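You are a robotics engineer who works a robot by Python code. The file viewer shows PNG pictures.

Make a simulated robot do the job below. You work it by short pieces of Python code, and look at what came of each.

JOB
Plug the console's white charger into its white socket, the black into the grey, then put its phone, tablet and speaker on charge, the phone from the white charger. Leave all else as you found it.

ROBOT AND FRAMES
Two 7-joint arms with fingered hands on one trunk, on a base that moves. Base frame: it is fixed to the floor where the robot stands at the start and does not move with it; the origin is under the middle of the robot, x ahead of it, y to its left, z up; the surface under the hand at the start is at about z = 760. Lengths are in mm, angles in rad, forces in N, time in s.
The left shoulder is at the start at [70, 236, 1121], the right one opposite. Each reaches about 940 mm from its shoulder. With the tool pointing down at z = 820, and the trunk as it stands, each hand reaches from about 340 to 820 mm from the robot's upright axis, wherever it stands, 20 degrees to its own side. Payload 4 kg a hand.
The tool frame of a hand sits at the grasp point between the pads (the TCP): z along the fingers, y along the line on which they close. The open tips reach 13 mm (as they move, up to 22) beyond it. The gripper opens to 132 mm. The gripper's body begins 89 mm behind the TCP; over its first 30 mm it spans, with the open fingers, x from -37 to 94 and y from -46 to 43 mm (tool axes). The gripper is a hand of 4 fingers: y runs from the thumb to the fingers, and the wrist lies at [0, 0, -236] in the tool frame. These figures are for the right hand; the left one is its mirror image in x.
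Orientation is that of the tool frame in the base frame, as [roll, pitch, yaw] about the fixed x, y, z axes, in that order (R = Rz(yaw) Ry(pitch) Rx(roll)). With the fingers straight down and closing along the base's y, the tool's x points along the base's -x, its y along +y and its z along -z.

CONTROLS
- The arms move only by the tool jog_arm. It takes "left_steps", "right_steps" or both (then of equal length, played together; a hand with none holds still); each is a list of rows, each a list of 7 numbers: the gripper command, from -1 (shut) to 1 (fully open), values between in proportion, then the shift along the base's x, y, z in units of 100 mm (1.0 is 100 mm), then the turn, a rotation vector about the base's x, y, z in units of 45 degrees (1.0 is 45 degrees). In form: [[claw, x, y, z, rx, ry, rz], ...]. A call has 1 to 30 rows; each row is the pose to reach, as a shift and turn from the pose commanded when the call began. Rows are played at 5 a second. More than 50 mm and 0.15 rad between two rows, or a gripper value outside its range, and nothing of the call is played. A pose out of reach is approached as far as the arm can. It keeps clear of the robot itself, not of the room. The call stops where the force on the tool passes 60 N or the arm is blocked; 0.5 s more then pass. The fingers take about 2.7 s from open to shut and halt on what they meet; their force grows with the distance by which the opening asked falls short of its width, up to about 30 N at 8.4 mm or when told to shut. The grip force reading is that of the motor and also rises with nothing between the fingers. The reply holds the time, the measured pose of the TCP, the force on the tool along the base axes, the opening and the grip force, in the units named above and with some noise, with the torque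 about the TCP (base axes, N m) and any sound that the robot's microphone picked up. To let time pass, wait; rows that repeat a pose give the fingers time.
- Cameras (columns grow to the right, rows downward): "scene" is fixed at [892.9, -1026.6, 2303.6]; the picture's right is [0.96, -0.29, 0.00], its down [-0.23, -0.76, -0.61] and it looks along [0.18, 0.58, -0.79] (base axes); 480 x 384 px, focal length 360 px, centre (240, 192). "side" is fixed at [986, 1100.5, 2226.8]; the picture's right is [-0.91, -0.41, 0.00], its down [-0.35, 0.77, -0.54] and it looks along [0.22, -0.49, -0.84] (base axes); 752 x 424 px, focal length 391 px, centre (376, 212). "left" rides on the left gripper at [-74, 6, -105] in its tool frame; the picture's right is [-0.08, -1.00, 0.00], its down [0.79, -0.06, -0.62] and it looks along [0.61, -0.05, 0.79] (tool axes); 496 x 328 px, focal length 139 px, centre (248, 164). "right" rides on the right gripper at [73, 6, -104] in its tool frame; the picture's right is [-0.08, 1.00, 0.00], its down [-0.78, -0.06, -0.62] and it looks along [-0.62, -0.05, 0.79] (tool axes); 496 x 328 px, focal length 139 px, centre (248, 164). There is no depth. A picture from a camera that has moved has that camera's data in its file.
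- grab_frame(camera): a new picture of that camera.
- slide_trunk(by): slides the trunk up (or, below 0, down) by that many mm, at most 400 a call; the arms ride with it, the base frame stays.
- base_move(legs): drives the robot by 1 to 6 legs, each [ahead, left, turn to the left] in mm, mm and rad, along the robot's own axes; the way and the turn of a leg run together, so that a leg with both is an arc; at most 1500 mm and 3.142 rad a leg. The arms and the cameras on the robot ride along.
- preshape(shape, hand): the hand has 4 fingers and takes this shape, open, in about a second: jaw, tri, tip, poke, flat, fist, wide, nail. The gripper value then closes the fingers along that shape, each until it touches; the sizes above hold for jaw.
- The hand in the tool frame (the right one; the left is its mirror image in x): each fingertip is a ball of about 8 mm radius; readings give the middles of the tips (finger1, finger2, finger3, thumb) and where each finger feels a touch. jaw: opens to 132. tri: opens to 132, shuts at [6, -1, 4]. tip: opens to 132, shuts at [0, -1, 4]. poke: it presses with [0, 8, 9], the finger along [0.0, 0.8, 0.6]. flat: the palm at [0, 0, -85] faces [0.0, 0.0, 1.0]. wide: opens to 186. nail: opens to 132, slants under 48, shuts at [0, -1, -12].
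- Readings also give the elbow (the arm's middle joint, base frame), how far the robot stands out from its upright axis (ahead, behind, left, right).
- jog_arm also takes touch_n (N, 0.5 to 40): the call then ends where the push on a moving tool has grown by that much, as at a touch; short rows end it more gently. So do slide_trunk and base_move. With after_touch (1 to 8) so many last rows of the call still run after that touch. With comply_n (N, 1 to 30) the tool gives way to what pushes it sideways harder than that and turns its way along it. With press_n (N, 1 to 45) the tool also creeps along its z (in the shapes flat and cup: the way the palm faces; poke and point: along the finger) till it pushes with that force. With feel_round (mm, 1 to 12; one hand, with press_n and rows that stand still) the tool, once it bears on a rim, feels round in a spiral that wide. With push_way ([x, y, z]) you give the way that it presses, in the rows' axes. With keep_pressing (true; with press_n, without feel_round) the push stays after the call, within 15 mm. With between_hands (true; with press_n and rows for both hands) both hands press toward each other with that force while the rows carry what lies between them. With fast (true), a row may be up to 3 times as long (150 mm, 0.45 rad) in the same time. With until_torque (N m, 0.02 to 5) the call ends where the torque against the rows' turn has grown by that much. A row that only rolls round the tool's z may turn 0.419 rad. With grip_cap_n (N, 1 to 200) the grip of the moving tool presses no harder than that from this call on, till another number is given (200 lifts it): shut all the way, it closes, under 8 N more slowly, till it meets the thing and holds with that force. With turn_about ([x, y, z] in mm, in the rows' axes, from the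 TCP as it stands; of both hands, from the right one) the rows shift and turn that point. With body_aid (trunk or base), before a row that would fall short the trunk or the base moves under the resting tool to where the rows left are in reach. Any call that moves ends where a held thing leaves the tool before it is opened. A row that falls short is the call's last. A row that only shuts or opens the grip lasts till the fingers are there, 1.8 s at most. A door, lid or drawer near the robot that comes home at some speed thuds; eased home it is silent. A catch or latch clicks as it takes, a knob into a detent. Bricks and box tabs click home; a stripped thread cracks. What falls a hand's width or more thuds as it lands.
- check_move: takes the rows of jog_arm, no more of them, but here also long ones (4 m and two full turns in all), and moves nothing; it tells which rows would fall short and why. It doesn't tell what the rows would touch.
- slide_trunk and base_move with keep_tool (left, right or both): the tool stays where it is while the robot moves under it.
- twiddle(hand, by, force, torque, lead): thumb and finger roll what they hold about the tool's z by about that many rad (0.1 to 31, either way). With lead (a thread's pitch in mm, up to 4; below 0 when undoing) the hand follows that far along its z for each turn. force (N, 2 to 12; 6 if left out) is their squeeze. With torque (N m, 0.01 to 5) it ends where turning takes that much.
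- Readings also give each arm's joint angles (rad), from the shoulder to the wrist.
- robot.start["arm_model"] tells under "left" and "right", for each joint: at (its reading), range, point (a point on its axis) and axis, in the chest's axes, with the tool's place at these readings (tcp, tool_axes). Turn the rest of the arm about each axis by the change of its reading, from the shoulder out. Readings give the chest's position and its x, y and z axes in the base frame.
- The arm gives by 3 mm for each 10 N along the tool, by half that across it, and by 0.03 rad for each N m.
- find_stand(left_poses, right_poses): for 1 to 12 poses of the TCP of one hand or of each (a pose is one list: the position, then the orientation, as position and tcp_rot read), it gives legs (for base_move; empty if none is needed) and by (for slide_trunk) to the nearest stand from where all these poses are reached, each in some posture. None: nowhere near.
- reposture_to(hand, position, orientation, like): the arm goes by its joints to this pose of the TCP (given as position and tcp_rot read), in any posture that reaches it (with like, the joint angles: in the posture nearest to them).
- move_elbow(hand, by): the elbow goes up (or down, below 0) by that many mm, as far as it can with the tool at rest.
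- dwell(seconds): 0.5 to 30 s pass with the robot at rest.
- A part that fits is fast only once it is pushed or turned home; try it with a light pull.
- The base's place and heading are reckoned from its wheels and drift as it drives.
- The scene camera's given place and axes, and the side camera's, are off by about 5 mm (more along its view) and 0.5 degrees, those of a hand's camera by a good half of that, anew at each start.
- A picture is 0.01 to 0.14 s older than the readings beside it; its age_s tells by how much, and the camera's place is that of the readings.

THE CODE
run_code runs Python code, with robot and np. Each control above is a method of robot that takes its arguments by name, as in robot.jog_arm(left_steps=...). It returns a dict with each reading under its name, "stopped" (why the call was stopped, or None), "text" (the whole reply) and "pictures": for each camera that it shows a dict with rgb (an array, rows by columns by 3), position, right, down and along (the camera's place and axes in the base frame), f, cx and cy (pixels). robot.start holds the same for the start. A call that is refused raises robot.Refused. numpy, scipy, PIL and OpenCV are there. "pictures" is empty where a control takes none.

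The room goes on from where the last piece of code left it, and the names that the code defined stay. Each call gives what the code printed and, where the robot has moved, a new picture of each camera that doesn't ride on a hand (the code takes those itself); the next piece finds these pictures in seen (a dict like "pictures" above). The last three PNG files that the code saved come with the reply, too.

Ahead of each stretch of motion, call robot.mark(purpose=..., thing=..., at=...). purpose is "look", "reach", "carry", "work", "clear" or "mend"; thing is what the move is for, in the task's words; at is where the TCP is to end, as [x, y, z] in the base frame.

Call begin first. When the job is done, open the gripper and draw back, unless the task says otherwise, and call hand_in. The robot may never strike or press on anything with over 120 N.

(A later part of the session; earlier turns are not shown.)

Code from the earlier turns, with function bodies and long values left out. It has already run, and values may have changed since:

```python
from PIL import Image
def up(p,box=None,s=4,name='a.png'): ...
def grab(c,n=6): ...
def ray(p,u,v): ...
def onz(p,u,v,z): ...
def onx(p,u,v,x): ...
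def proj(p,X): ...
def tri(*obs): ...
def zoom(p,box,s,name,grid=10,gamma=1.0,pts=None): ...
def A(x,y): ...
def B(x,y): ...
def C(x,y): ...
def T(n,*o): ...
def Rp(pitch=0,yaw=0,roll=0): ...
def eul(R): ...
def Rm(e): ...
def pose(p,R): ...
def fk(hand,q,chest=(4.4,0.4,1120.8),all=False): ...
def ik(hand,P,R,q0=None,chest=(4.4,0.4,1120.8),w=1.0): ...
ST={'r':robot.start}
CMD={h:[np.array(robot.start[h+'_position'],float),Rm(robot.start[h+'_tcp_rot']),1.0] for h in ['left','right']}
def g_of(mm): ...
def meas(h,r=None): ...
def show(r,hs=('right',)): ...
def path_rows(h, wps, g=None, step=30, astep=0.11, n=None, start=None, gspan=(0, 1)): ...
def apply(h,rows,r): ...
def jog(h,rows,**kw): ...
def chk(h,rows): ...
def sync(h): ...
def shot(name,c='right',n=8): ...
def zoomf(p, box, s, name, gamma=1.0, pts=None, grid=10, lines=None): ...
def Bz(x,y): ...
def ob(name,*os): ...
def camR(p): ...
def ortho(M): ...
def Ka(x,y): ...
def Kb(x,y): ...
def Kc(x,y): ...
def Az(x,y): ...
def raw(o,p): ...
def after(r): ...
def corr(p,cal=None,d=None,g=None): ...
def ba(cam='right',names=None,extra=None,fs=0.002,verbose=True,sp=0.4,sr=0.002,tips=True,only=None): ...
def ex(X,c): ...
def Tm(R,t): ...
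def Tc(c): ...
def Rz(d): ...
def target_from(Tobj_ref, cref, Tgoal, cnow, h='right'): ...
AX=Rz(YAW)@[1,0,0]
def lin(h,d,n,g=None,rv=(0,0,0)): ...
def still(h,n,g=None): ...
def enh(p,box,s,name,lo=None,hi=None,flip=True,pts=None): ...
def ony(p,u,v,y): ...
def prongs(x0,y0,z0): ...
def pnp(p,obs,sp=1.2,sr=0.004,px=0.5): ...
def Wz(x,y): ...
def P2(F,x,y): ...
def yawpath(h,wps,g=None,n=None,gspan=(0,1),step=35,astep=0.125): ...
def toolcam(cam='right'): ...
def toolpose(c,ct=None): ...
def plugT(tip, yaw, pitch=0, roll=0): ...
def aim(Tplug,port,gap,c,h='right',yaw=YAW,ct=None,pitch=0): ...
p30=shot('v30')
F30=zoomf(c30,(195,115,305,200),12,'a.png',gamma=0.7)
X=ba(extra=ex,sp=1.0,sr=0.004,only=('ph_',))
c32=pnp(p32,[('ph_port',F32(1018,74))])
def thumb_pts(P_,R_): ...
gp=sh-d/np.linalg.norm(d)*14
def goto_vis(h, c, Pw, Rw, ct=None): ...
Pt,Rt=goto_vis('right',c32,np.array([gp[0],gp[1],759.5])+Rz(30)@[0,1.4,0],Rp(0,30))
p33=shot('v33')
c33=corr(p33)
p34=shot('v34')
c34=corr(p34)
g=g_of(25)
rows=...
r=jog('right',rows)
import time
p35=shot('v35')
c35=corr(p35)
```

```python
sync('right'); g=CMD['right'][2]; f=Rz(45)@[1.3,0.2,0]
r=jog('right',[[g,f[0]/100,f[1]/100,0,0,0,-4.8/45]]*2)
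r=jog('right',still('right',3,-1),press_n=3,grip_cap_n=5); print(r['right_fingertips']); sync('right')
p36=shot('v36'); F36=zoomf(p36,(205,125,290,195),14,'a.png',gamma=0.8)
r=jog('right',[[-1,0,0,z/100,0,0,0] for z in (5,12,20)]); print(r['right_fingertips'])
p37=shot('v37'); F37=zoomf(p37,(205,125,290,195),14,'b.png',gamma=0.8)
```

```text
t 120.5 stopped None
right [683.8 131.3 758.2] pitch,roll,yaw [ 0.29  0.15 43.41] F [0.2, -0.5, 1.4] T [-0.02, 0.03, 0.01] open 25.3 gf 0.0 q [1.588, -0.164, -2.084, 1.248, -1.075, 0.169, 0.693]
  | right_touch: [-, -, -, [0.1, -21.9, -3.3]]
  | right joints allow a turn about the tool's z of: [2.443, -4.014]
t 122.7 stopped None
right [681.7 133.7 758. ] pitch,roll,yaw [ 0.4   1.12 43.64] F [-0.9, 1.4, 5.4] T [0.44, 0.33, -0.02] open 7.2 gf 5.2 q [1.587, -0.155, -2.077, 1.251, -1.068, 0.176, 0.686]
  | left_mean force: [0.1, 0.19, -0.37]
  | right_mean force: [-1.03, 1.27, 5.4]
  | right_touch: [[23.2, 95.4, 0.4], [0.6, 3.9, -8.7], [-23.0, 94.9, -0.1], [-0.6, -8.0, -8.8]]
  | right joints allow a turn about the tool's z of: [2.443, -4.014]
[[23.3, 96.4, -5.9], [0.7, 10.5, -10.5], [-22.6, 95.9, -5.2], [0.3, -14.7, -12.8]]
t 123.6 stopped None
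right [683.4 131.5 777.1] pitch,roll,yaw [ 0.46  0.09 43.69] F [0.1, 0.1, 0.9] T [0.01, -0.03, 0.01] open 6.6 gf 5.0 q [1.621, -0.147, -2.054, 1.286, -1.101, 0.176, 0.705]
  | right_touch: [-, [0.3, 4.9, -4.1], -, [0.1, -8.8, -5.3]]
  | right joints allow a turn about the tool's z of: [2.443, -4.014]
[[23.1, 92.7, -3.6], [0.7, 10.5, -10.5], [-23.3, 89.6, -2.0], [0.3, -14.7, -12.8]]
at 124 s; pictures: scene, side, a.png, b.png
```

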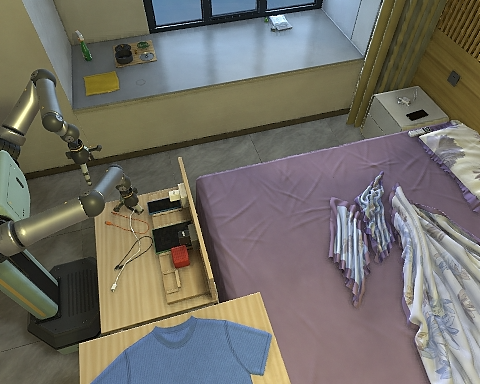

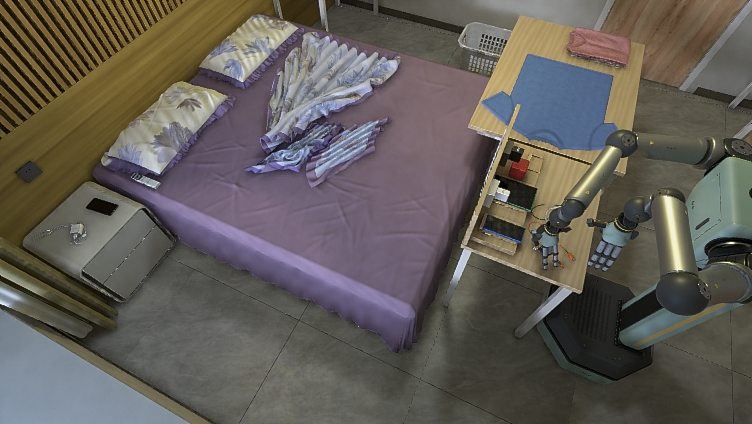

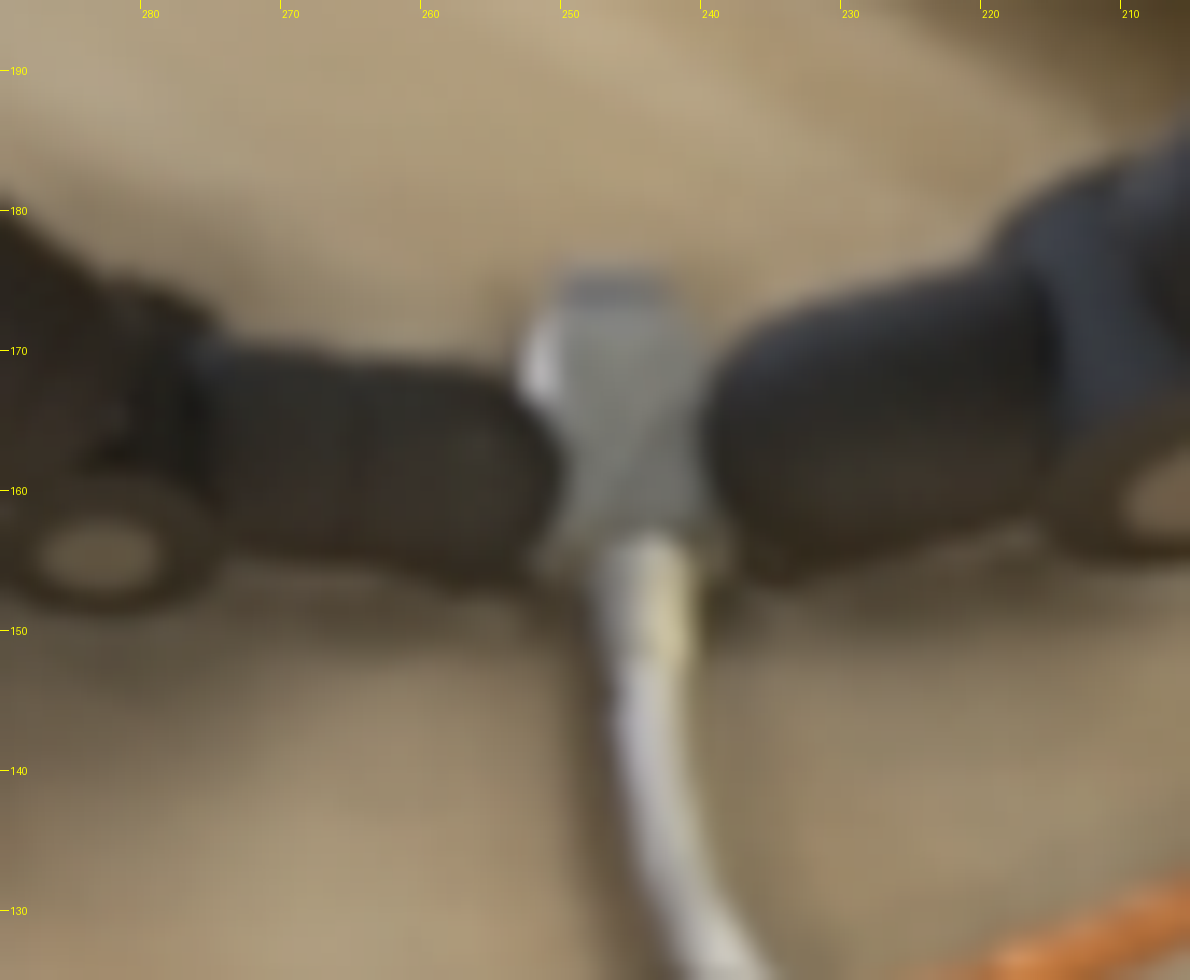

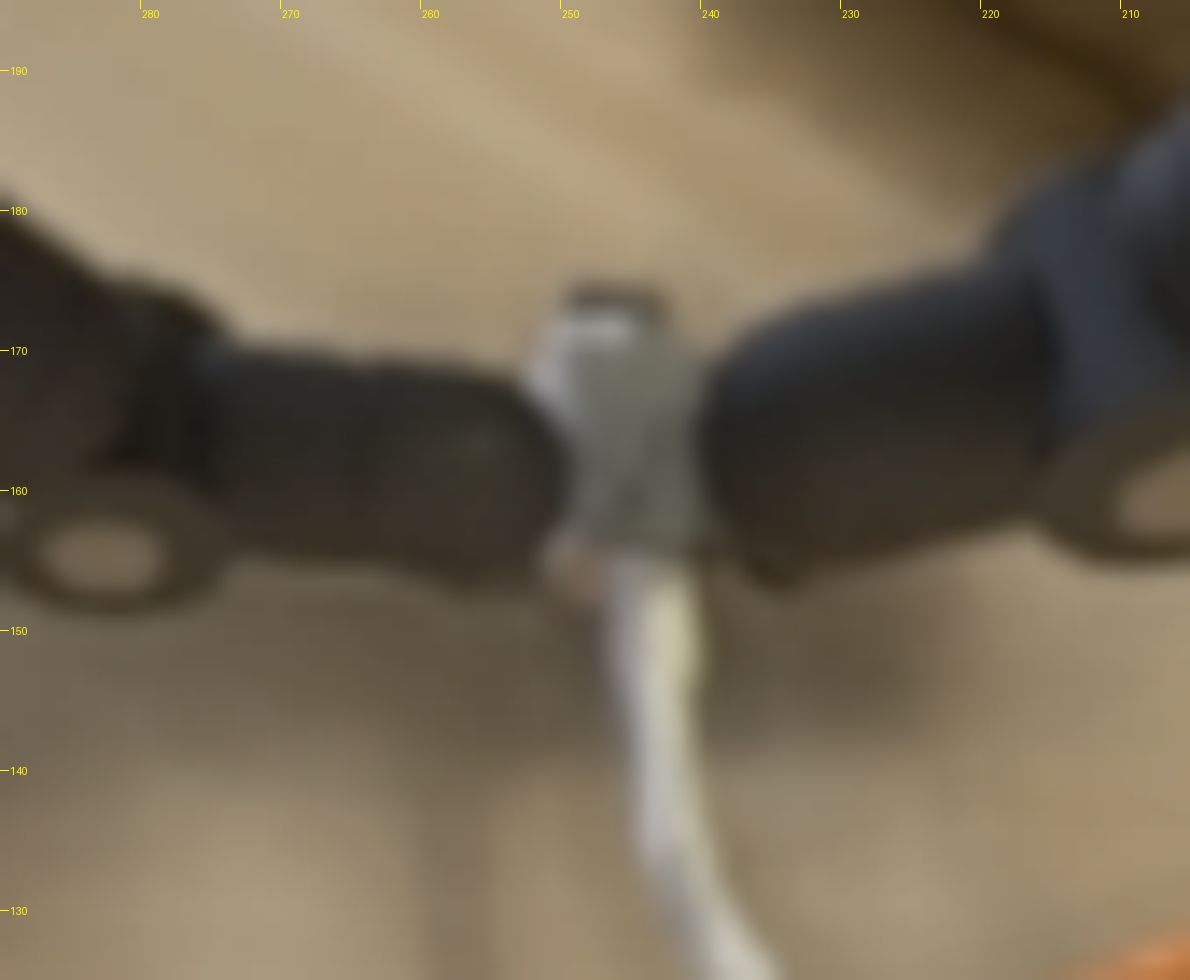

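```python
sync('right'); P_=CMD['right'][0].copy()
rows=path_rows('right',[([P_[0],P_[1],760.5],Rp(0,43.5,5))],n=4)
r=jog('right',rows)
g=g_of(24)
r=jog('right',[[g,0,0,0,0,0,0]]*3); print(r['right_fingertips'])
rows=path_rows('right',[([P_[0],P_[1],759.5],Rp(0,43.5,0.7))],n=3)
r=jog('right',rows); print(r['right_fingertips'])
p38=shot('v38'); F38=zoomf(p38,(205,125,290,195),14,'a.png',gamma=0.8)
```

```text
t 124.7 stopped None
right [683.7 132.1 760.8] pitch,roll,yaw [-0.29  4.96 43.15] F [0.6, -0.6, 1.3] T [0.02, 0.03, 0.01] open 6.5 gf 4.7 q [1.576, -0.12, -2.056, 1.234, -1.059, 0.229, 0.648]
  | right_touch: [-, [-1.2, 4.0, -5.0], -, [-0.5, -9.6, -5.0]]
  | right joints allow a turn about the tool's z of: [2.618, -4.014]
t 126.4 stopped None
right [682.9 132.3 758.9] pitch,roll,yaw [-0.29  4.96 43.15] F [0.8, 0.0, -0.2] T [0.0, 0.01, 0.04] open 24.1 gf 0.0 q [1.573, -0.12, -2.056, 1.23, -1.059, 0.229, 0.648]
  | left_mean force: [-0.03, 0.0, 0.03]
  | right_mean force: [0.03, 0.16, 0.62]
  | right joints allow a turn about the tool's z of: [2.618, -4.014]
[[23.3, 102.4, -11.2], [0.3, 20.0, -10.7], [-23.6, 103.2, -11.7], [-0.8, -22.1, -12.3]]
t 127.6 stopped None
right [683.4 132.  758.1] pitch,roll,yaw [-0.57  0.55 43.29] F [0.6, -0.3, 0.7] T [-0.01, 0.01, 0.0] open 24.1 gf 0.0 q [1.583, -0.168, -2.075, 1.227, -1.093, 0.187, 0.679]
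  | right joints allow a turn about the tool's z of: [2.443, -4.014]
[[23.0, 102.9, -12.1], [0.3, 20.0, -10.7], [-23.6, 103.2, -11.7], [-0.8, -22.1, -12.3]]
at 128 s; pictures: scene, side, a.png
```

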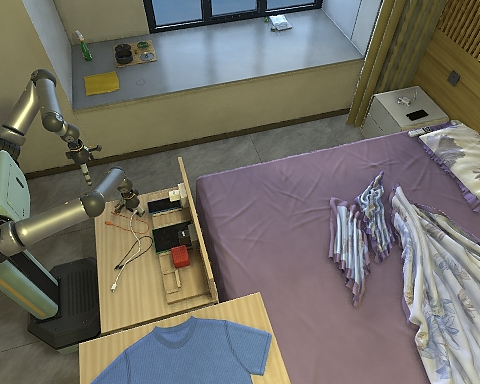

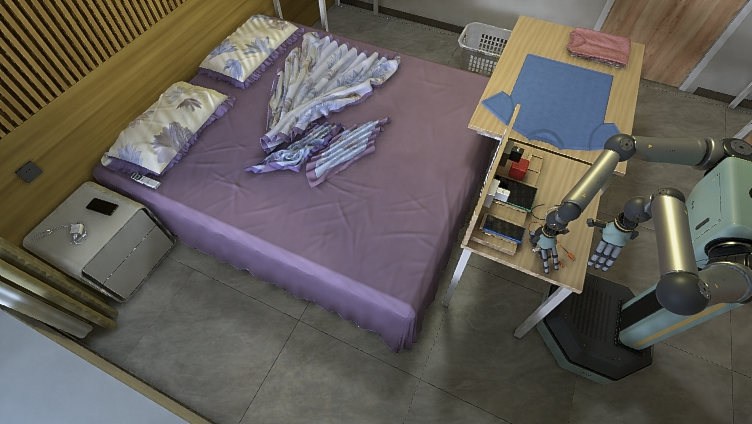

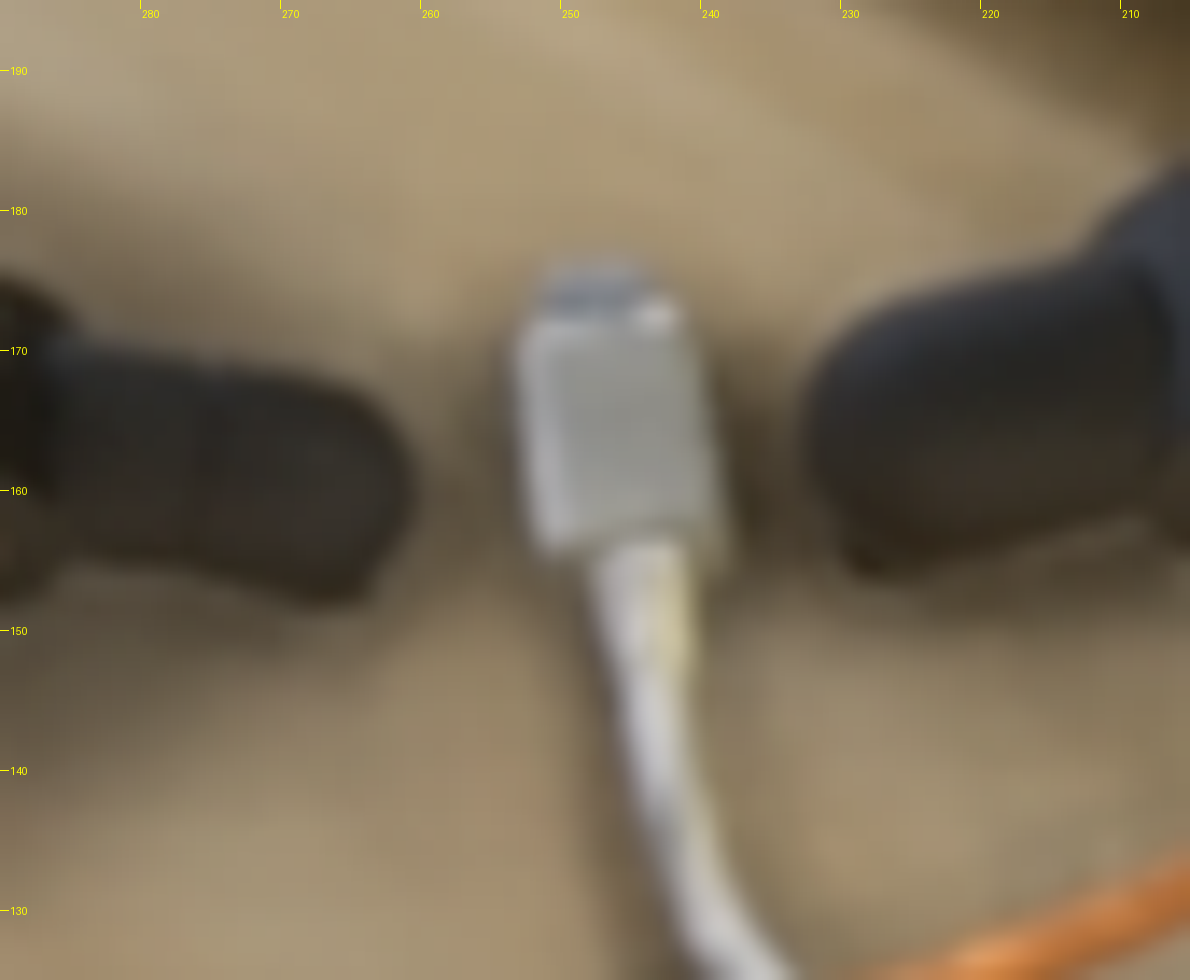

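```python
r=jog('right',still('right',3),press_n=4)
r=jog('right',still('right',3,-1),press_n=4,grip_cap_n=26); print(r['right_fingertips']); sync('right')
p39=shot('v39'); F39=zoomf(p39,(205,125,290,195),14,'a.png',gamma=0.8)
```

```text
t 128.5 stopped None
right [683.7 132.1 755.7] pitch,roll,yaw [-0.46  0.55 43.29] F [0.1, 0.7, 5.2] T [0.0, -0.02, -0.03] open 24.9 gf 0.2 q [1.578, -0.168, -2.077, 1.222, -1.089, 0.185, 0.675]
  | left_mean force: [-0.07, -0.02, -0.03]
  | right_mean force: [0.59, 0.2, 2.16]
  | right_touch: [-, [-2.4, 15.7, -3.4], -, [0.7, -21.4, -4.1]]
  | right joints allow a turn about the tool's z of: [2.618, -4.014]
t 129.6 stopped None
right [683.9 132.4 756.2] pitch,roll,yaw [-0.46  0.55 43.29] F [-0.7, -0.1, 4.1] T [-0.01, -0.02, -0.01] open 8.9 gf 19.0 q [1.58, -0.171, -2.077, 1.22, -1.091, 0.185, 0.675]
  | left_mean force: [0.31, 0.33, 0.2]
  | right_mean force: [0.55, -0.52, 4.87]
  | right_touch: [-, [0.3, 8.5, -6.3], -, [0.4, -11.5, -5.9]]
  | right joints allow a turn about the tool's z of: [2.618, -4.014]
[[23.0, 102.9, -12.1], [0.1, 10.9, -9.3], [-23.6, 103.2, -11.7], [-0.4, -16.1, -11.3]]
at 130 s; pictures: scene, side, a.png
```

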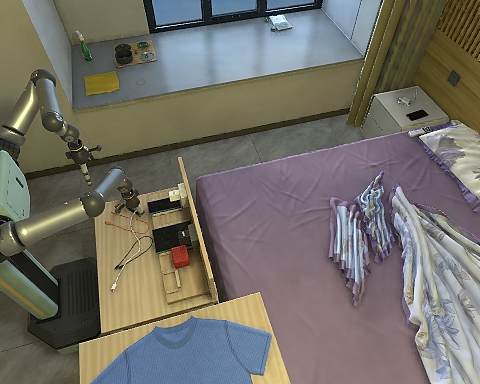

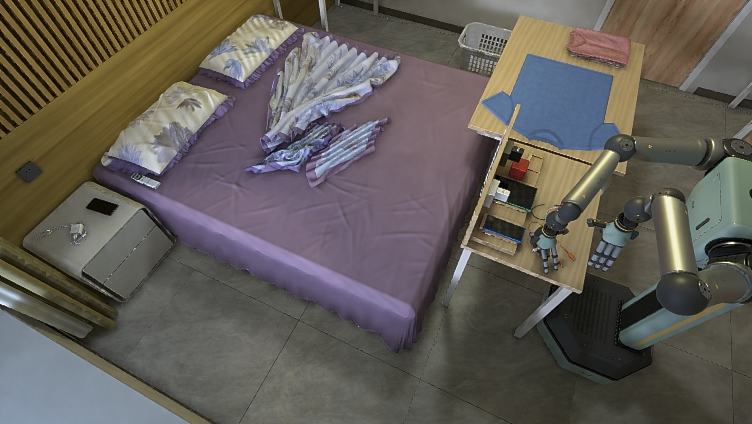

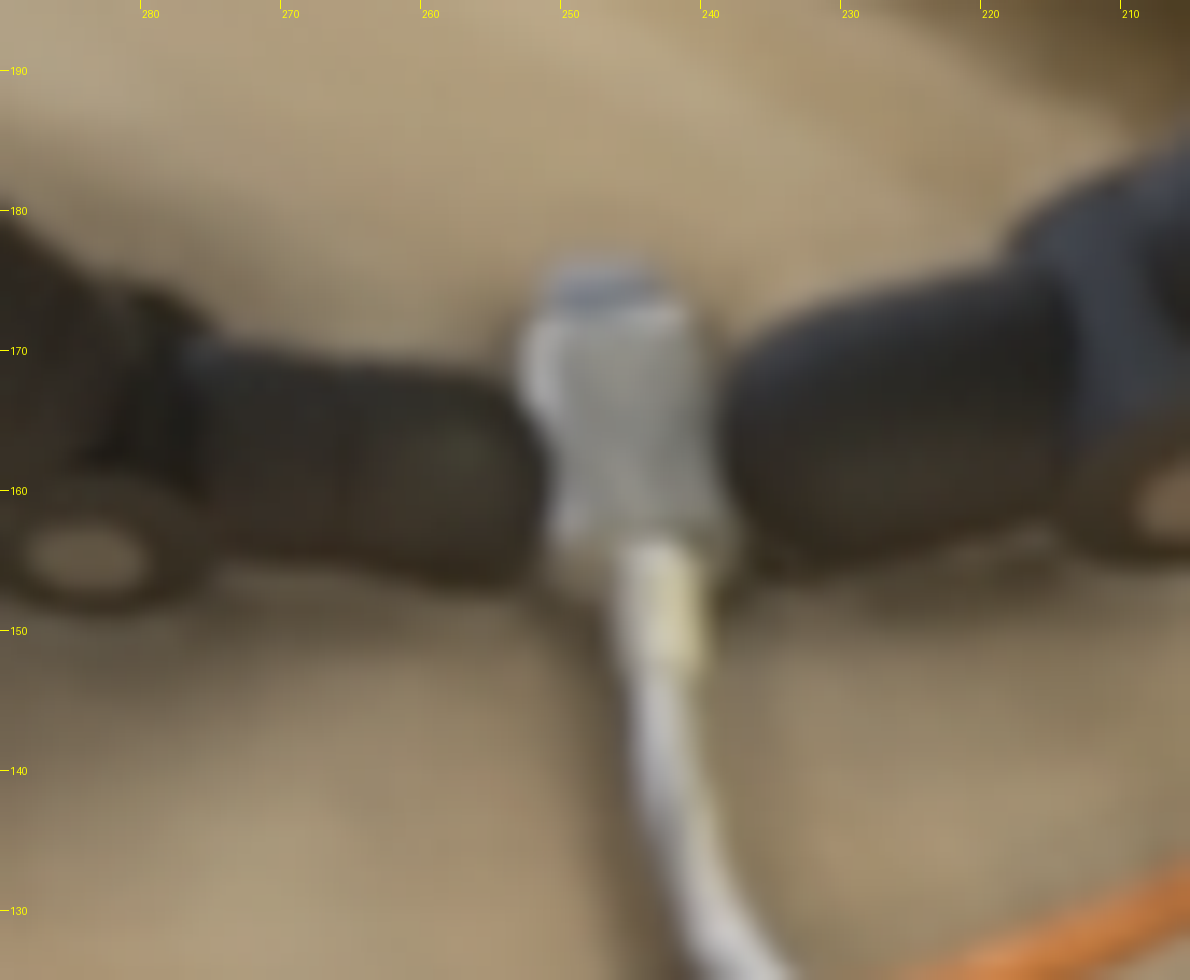

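```python
r=jog('right',[[-1,0,0,z/100,0,0,0] for z in (0,4,11,20)]); print(r['right_fingertips'])
p40=shot('v40'); F40=zoomf(p40,(205,125,290,195),14,'a.png',gamma=0.8)
```

```text
t 130.9 stopped None
right [683.4 131.9 774.9] pitch,roll,yaw [-0.34  0.66 43.29] F [-0.1, -0.5, 0.1] T [0.0, -0.01, -0.02] open 5.8 gf 25.8 q [1.613, -0.15, -2.047, 1.265, -1.114, 0.188, 0.691]
  | right_touch: [-, [0.7, 3.9, -6.0], -, [0.7, -8.5, -8.0]]
  | right joints allow a turn about the tool's z of: [2.443, -4.014]
[[23.2, 87.3, -0.2], [-0.2, 8.6, -11.2], [-22.5, 84.7, 1.7], [0.1, -15.3, -12.9]]
at 131 s; pictures: scene, side, a.png
```

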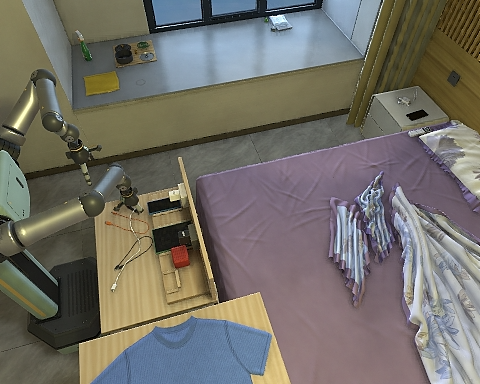

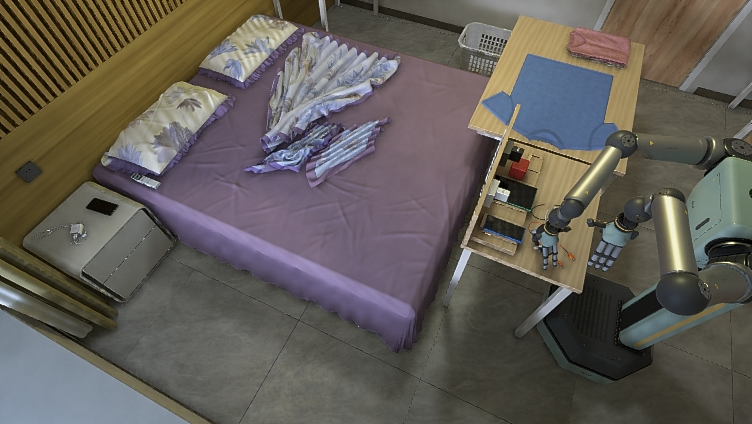

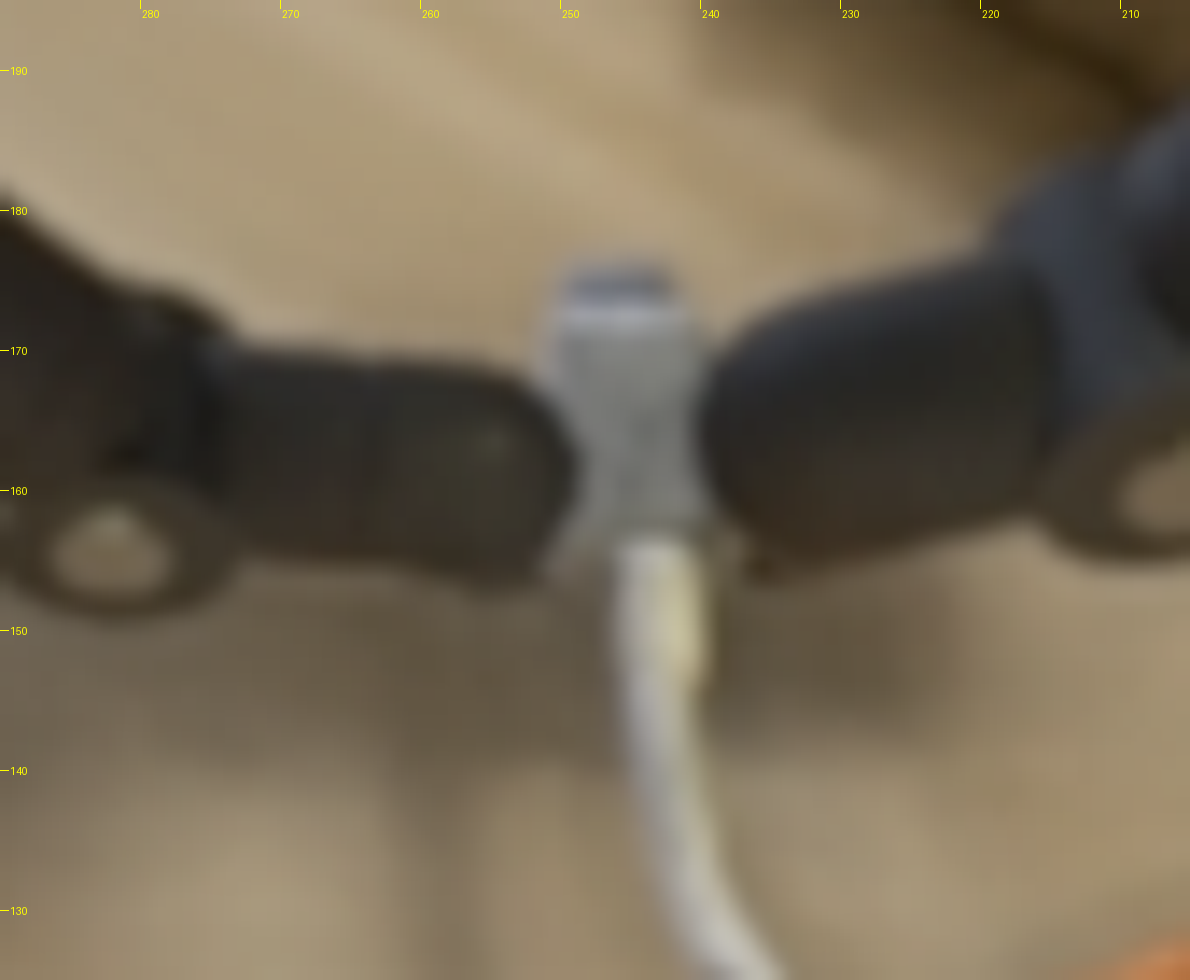

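```python
robot.mark(purpose='carry',thing='white cable, phone end',at=[730,112,787])
CT=toolcam()
tp=onz(CT,245.8,176.4,-7.8); PLUG=plugT([tp[0],tp[1],-6.6],0.3,roll=-0.3); print(tp)
c30=corr(p30); portP=onx(c30,*P2(F30,692,152),753.7); print(portP)
sync('right'); c40=corr(p40)
Pt,Rt,e=aim(PLUG,portP,4,c40); print(Pt)
rows=path_rows('right',[([700,120,787],Rp(0,18)),(Pt-AX*10,Rt),(Pt,Rt)],step=14,astep=0.11)
r=jog('right',rows); print(r['right_fingertips'])
p41=shot('v41',n=12); c41=corr(p41)
F41=zoomf(c41,(205,145,295,200),15,'a.png',gamma=0.6,pts=[portP,X['ph_sl'],X['ph_sr']])
F41z=enh(p41,(232,162,262,190),36,'b.png',lo=0,hi=140)
```

```text
[-21.16037697  -4.18155043  -7.8       ]
[753.7        108.94635412 794.48065955]
port - tip (along, left, up) [ 53.82 -33.91  11.71] plug rpy [ 0.3  0.3 43.7] tool [682.3 132.5 776.3]
[729.02746211 112.56719418 786.49151658]
t 133.4 stopped None
right [730.3 113.  787. ] pitch,roll,yaw [-0.34  0.09 -1.35] F [-0.2, 0.2, 0.0] T [0.0, 0.01, 0.01] open 5.7 gf 26.2 q [1.539, -0.122, -1.916, 1.07, -1.25, 0.136, 1.243]
  | right_touch: [-, [0.0, 3.8, -5.9], -, [1.1, -7.3, -7.8]]
  | right joints allow a turn about the tool's z of: [1.92, -4.712]
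[[23.6, 83.0, 2.1], [-0.2, 8.6, -11.2], [-23.5, 83.3, 2.5], [0.1, -15.3, -12.9]]
at 133 s; pictures: scene, side, a.png, b.png
```

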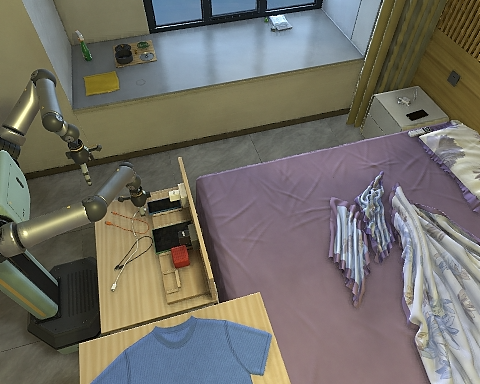

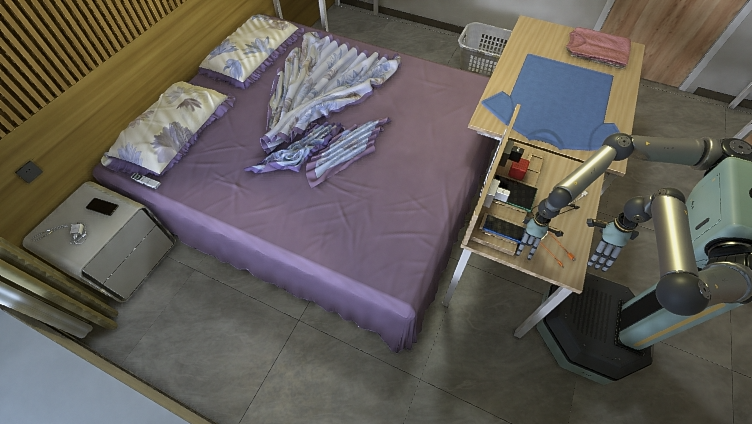

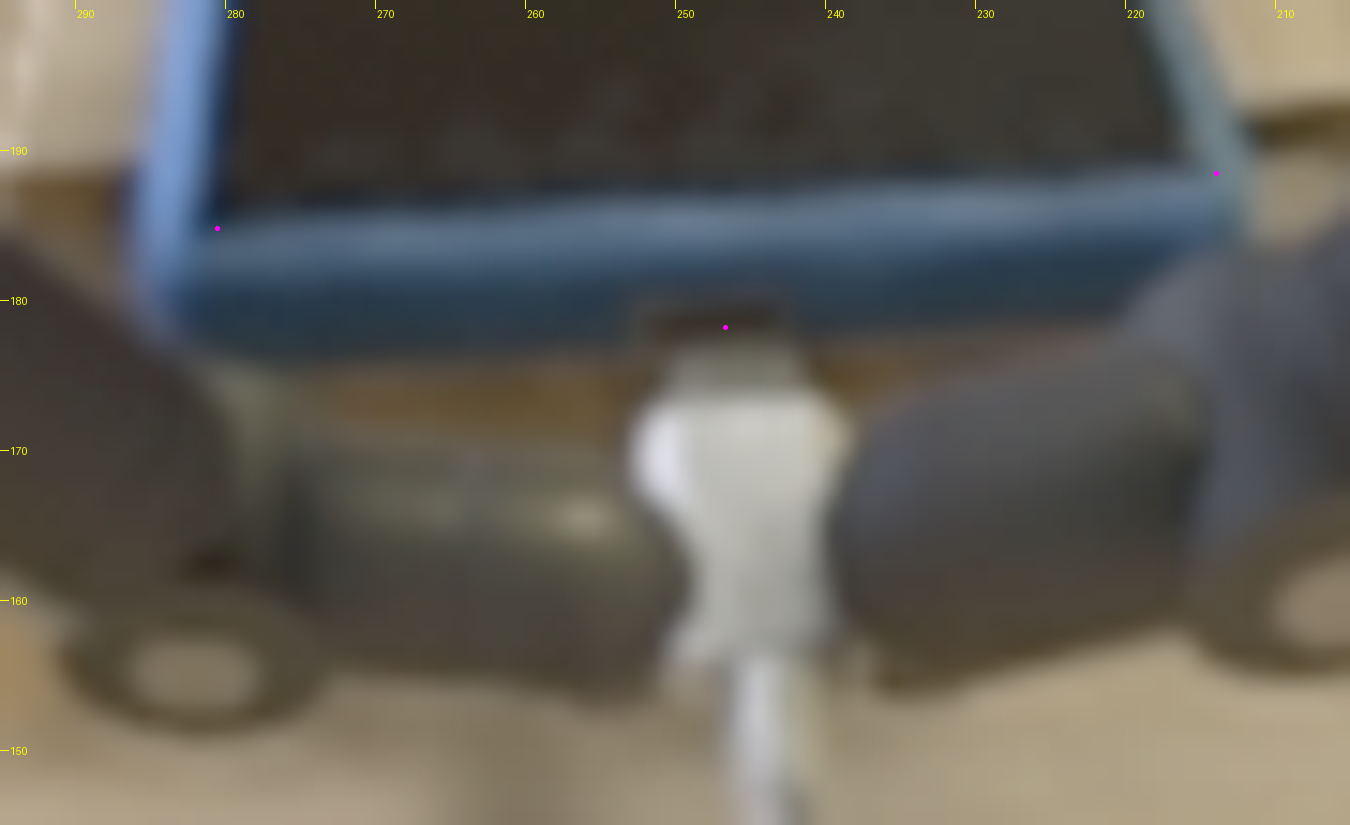

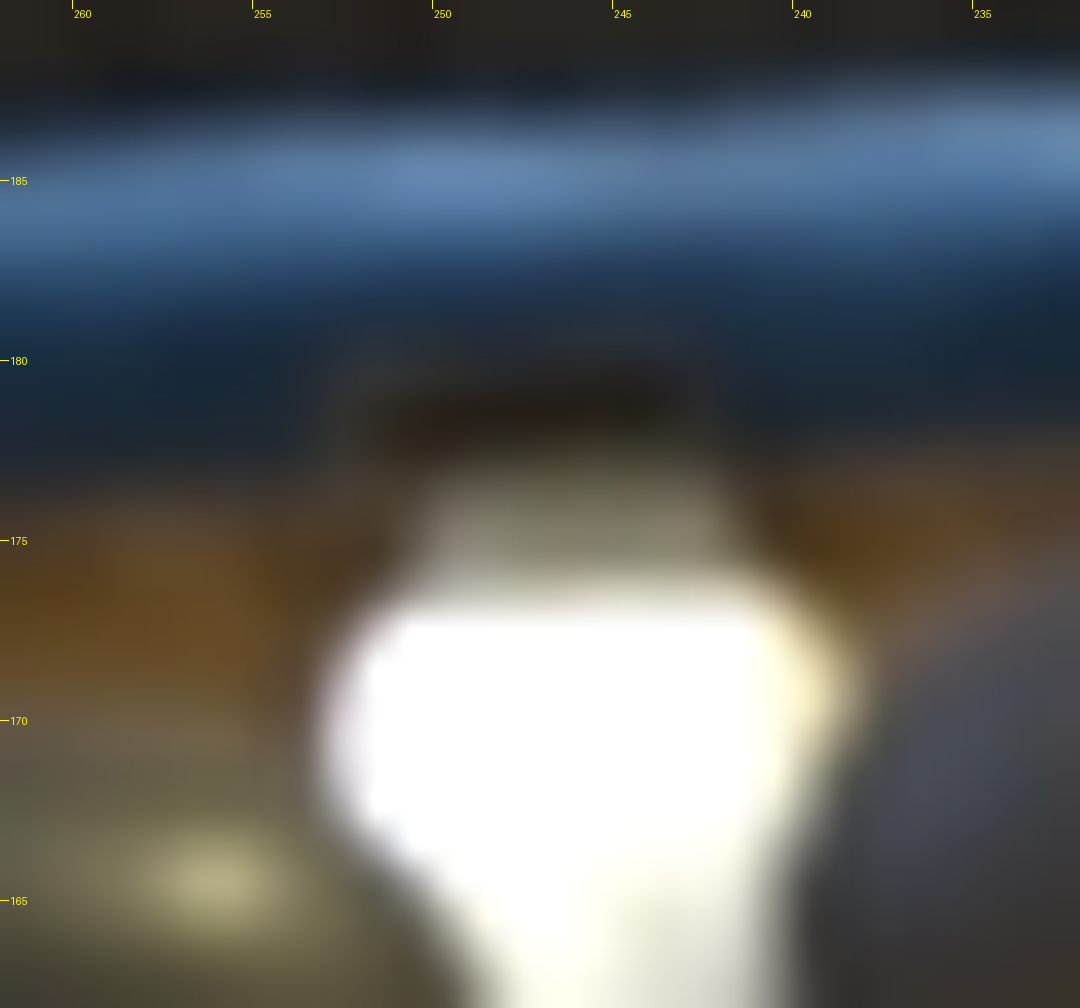

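```python
p=shot('v42',n=10)
Image.fromarray(p['rgb']).rotate(180).resize((992,656),Image.BICUBIC).save('a.png')
F42=enh(p,(225,155,270,195),20,'b.png')
F42b=zoomf(p,(190,120,310,210),8,'c.png')
print(meas('right')[0], ST['r'].keys())
```

```text
[730.3 113.  787. ] dict_keys(['stopped', 'text', 't', 'left_position', 'left_tcp_rot', 'left_force', 'left_torque', 'left_opening', 'left_grasp_force', 'left_shape', 'left_fingertips', 'left_joint angles', 'left_elbow', 'right_position', 'right_tcp_rot', 'right_force', 'right_torque', 'right_opening', 'right_grasp_force', 'right_shape', 'right_fingertips', 'right_touch', 'right_joint angles', 'right_elbow', "right joints allow a turn about the tool's z of", 'trunk travel left (down, up)', 'robot x, y, heading', 'stands out', 'chest position', 'chest axes', 'pictures'])
at 133 s; pictures: a.png, b.png, c.png
```

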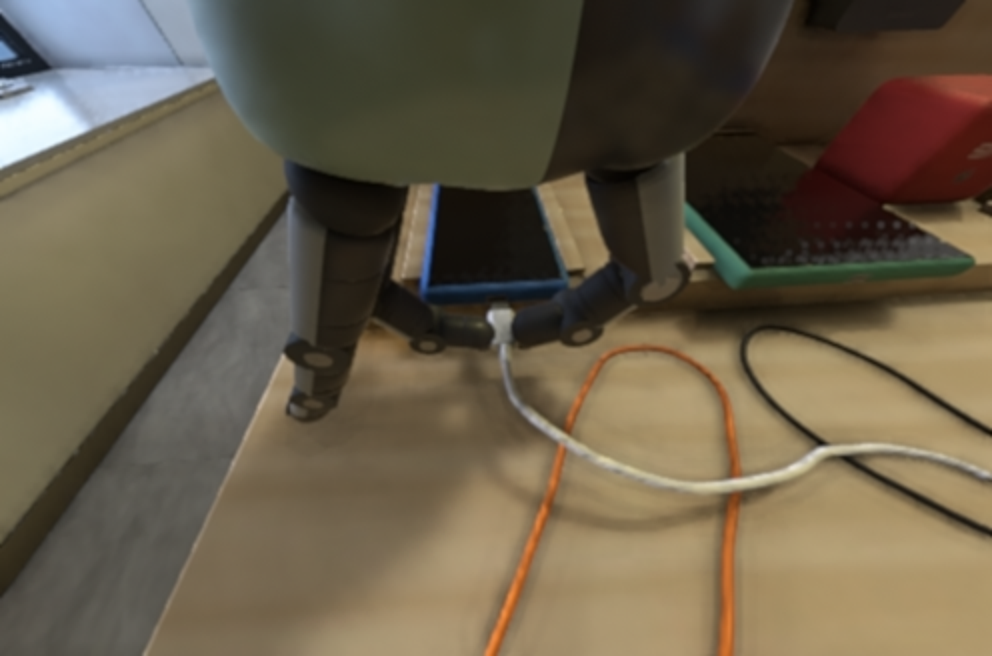

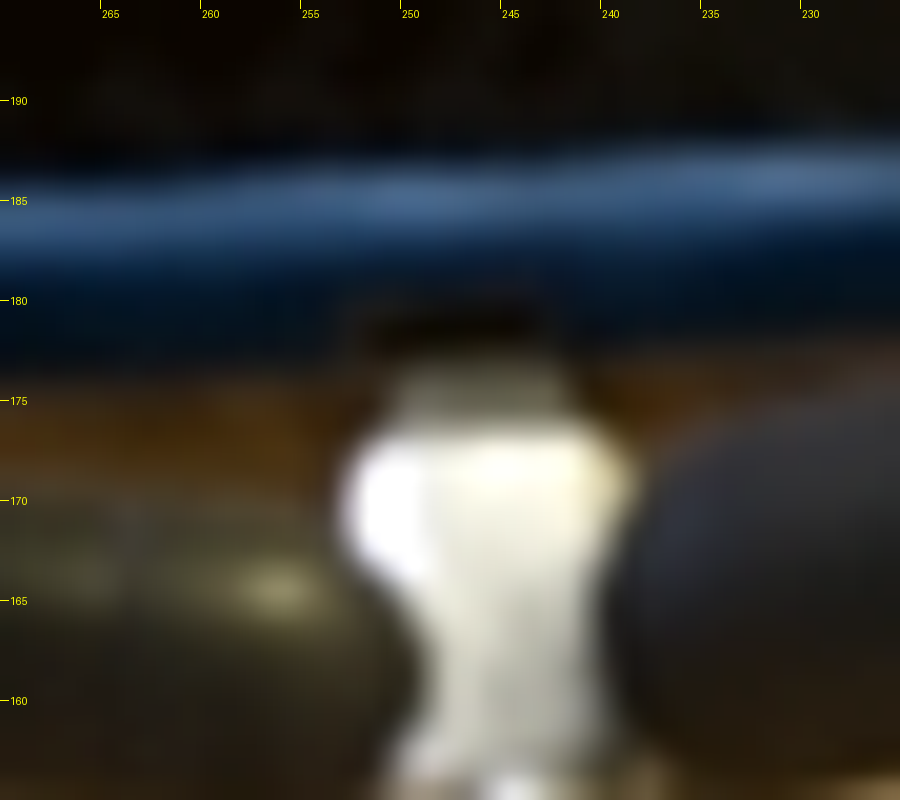

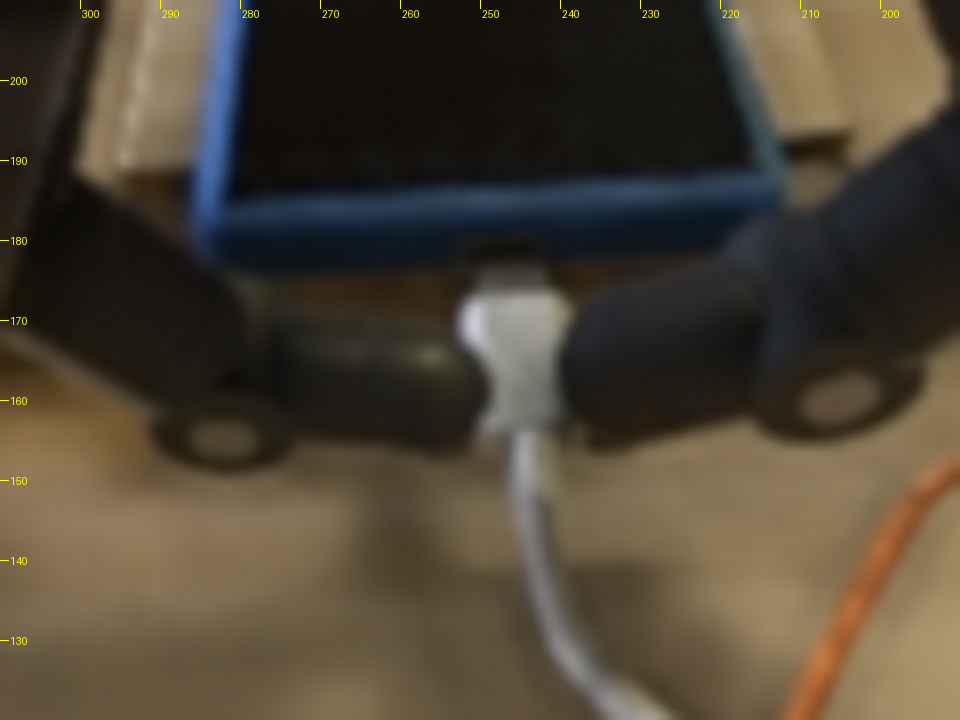

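```python
robot.mark(purpose='work',thing="white cable's small plug into the phone",at=[738.5,114,787])
ax=np.array(AX,float); ax/=np.linalg.norm(ax)
rows=[[-1,*(np.array(d)/100),0,0,0] for d in ([0.4,1.2,0],[1.2,1.3,0],[2.0,1.28,0],[2.8,1.26,0],[3.6,1.25,0],[4.4,1.23,0],[5.2,1.2,0])]
r=jog('right',rows,touch_n=2.0)
print(r['text'][:600])
p=shot('v43',n=10)
F43=enh(p,(225,155,270,195),20,'b.png')
```

```text
t 135.3 stopped stopped in row 7 (right hand): the force on the tool changed by as much as was asked; the commanded pose now lies on the row's line, as far along as the tool got
right [732.4 114.  786.3] pitch,roll,yaw [-0.29  0.09 -1.24] F [0.3, -0.1, 0.0] T [-0.01, 0.0, -0.01] open 5.3 gf 26.2 q [1.539, -0.127, -1.92, 1.056, -1.25, 0.14, 1.236]
  | right_touch: [-, [-2.6, 3.8, -5.9], -, [-0.9, -8.2, -7.4]]
  | right joints allow a turn about the tool's z of: [1.92, -4.712]
  | stopped in row 7 (right hand): the force on the tool changed by as much as was asked; the commanded pose now lies on the row's line, as far along as the tool got
t: 135.3
left_position: [544.8, 220.7, 1041.2]
left_tcp_rot: [-3.141, -0.001, -3.141]
left_force: [-0.1, 1.0, 0.3]
left_torque: [-0.01, 0.02, -0.01]
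left_opening: 131.8
left_grasp_force: 0.1
left_shape: jaw
left_fingertips: [[-22.3, 74.0, 4.8], [0.8, 74.0, 4.9], [23.2, 74.2, 4.4], [-0.7, -76.3, 4.4]]
left_joint angles: [2.176, 0.777, -1.695, 2.374, -1.471, 0.515, -1.546]
left_elbow: [470.3, 499.2, 1360.0]
right_position: [732.4, 114.0, 786.3]
right_tcp_rot: [3.14, -0.005, 3.12]
right_force: [0.3, -0.1, 0.0]
right_torque: [-0.01, 0.0, -0.01]
right_opening: 5.3
right_grasp_force: 26.2
right_shap
at 135 s; pictures: scene, side, b.png
```

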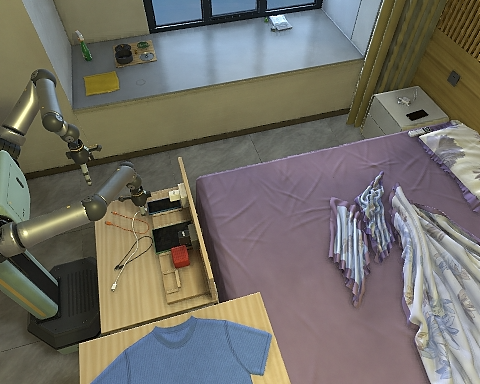

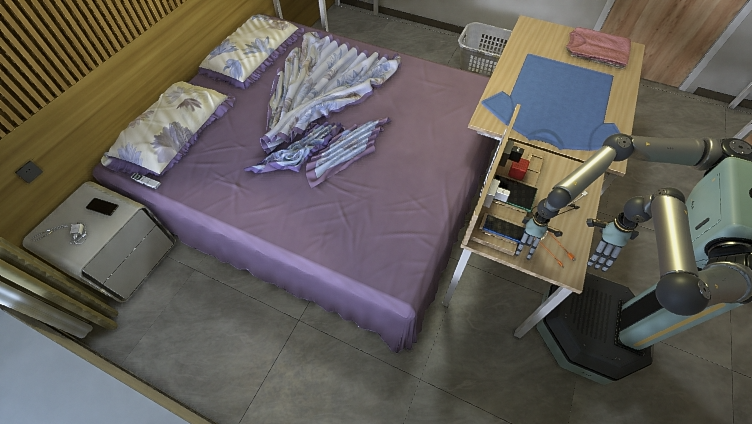

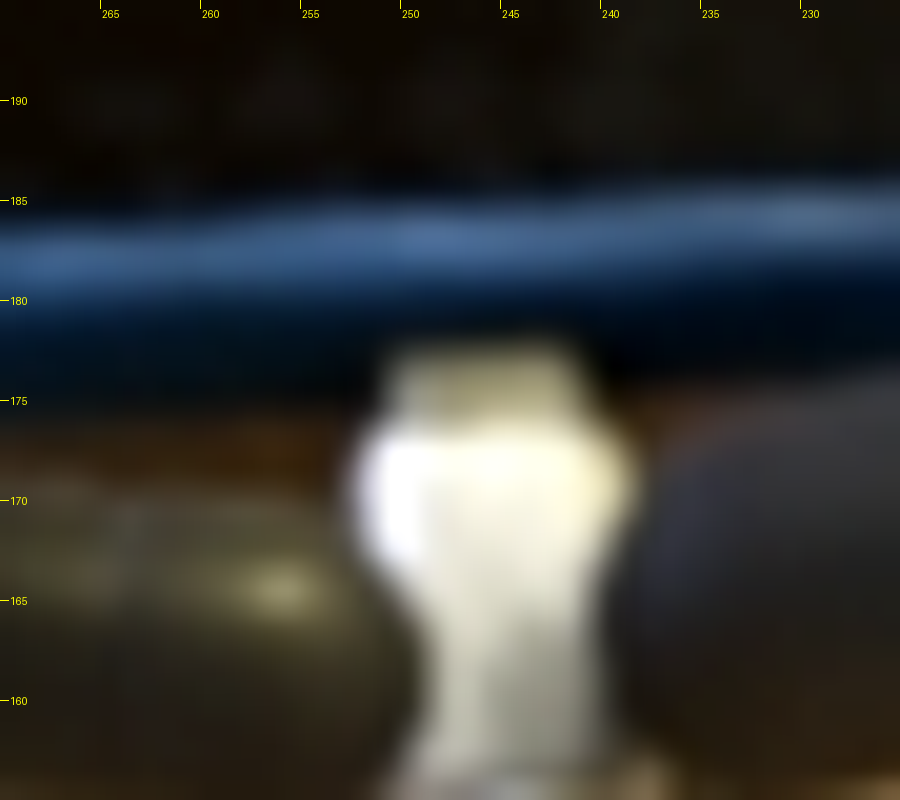

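```python
print(CMD['right'][0])
r=jog('right',still('right',8,-1),press_n=4,push_way=ax.tolist())
print(r['text'][:300]); print(r['right_fingertips'])
p=shot('v44',n=10)
F44=enh(p,(225,155,270,195),20,'b.png')
```

```text
[732.4 114.  786.3]
t 137.2 stopped None
right [734.  114.6 786.7] pitch,roll,yaw [-0.29  0.09 -1.24] F [-4.6, 0.1, -0.3] T [0.01, -0.03, -0.03] open 5.3 gf 26.3 q [1.538, -0.133, -1.922, 1.044, -1.25, 0.145, 1.229]
  | left_mean force: [-0.07, -0.02, -0.02]
  | right_mean force: [-3.46, -0.14, -0.14]
  | right_touch: [-, [-1.9, 4.1, -5.7], -, [-1.8, -8.4, -7.3]]
  | right joints allow a turn about the tool's z of: [1.92, -4.712]
t: 137.2
left_position: [544.5, 220.6, 1041.3]
left_tcp_rot: [-3.141, -0.001, -3.141]
left_force: [0.4, -0.5, -0.6]
left_mean force: [-0.07, -0.02, -0.02]
left_torque: [0.0, 0.0, -0.02]
left_opening: 131.8
left_grasp_force: 0.0
left_shape: jaw
left_fingertips: [[-22.3, 74.0, 4.8], [0.8, 74.0, 4.9], 
[[23.6, 83.0, 2.1], [-0.2, 8.6, -11.2], [-23.5, 83.3, 2.5], [0.1, -15.3, -12.9]]
at 137 s; pictures: scene, side, b.png
```

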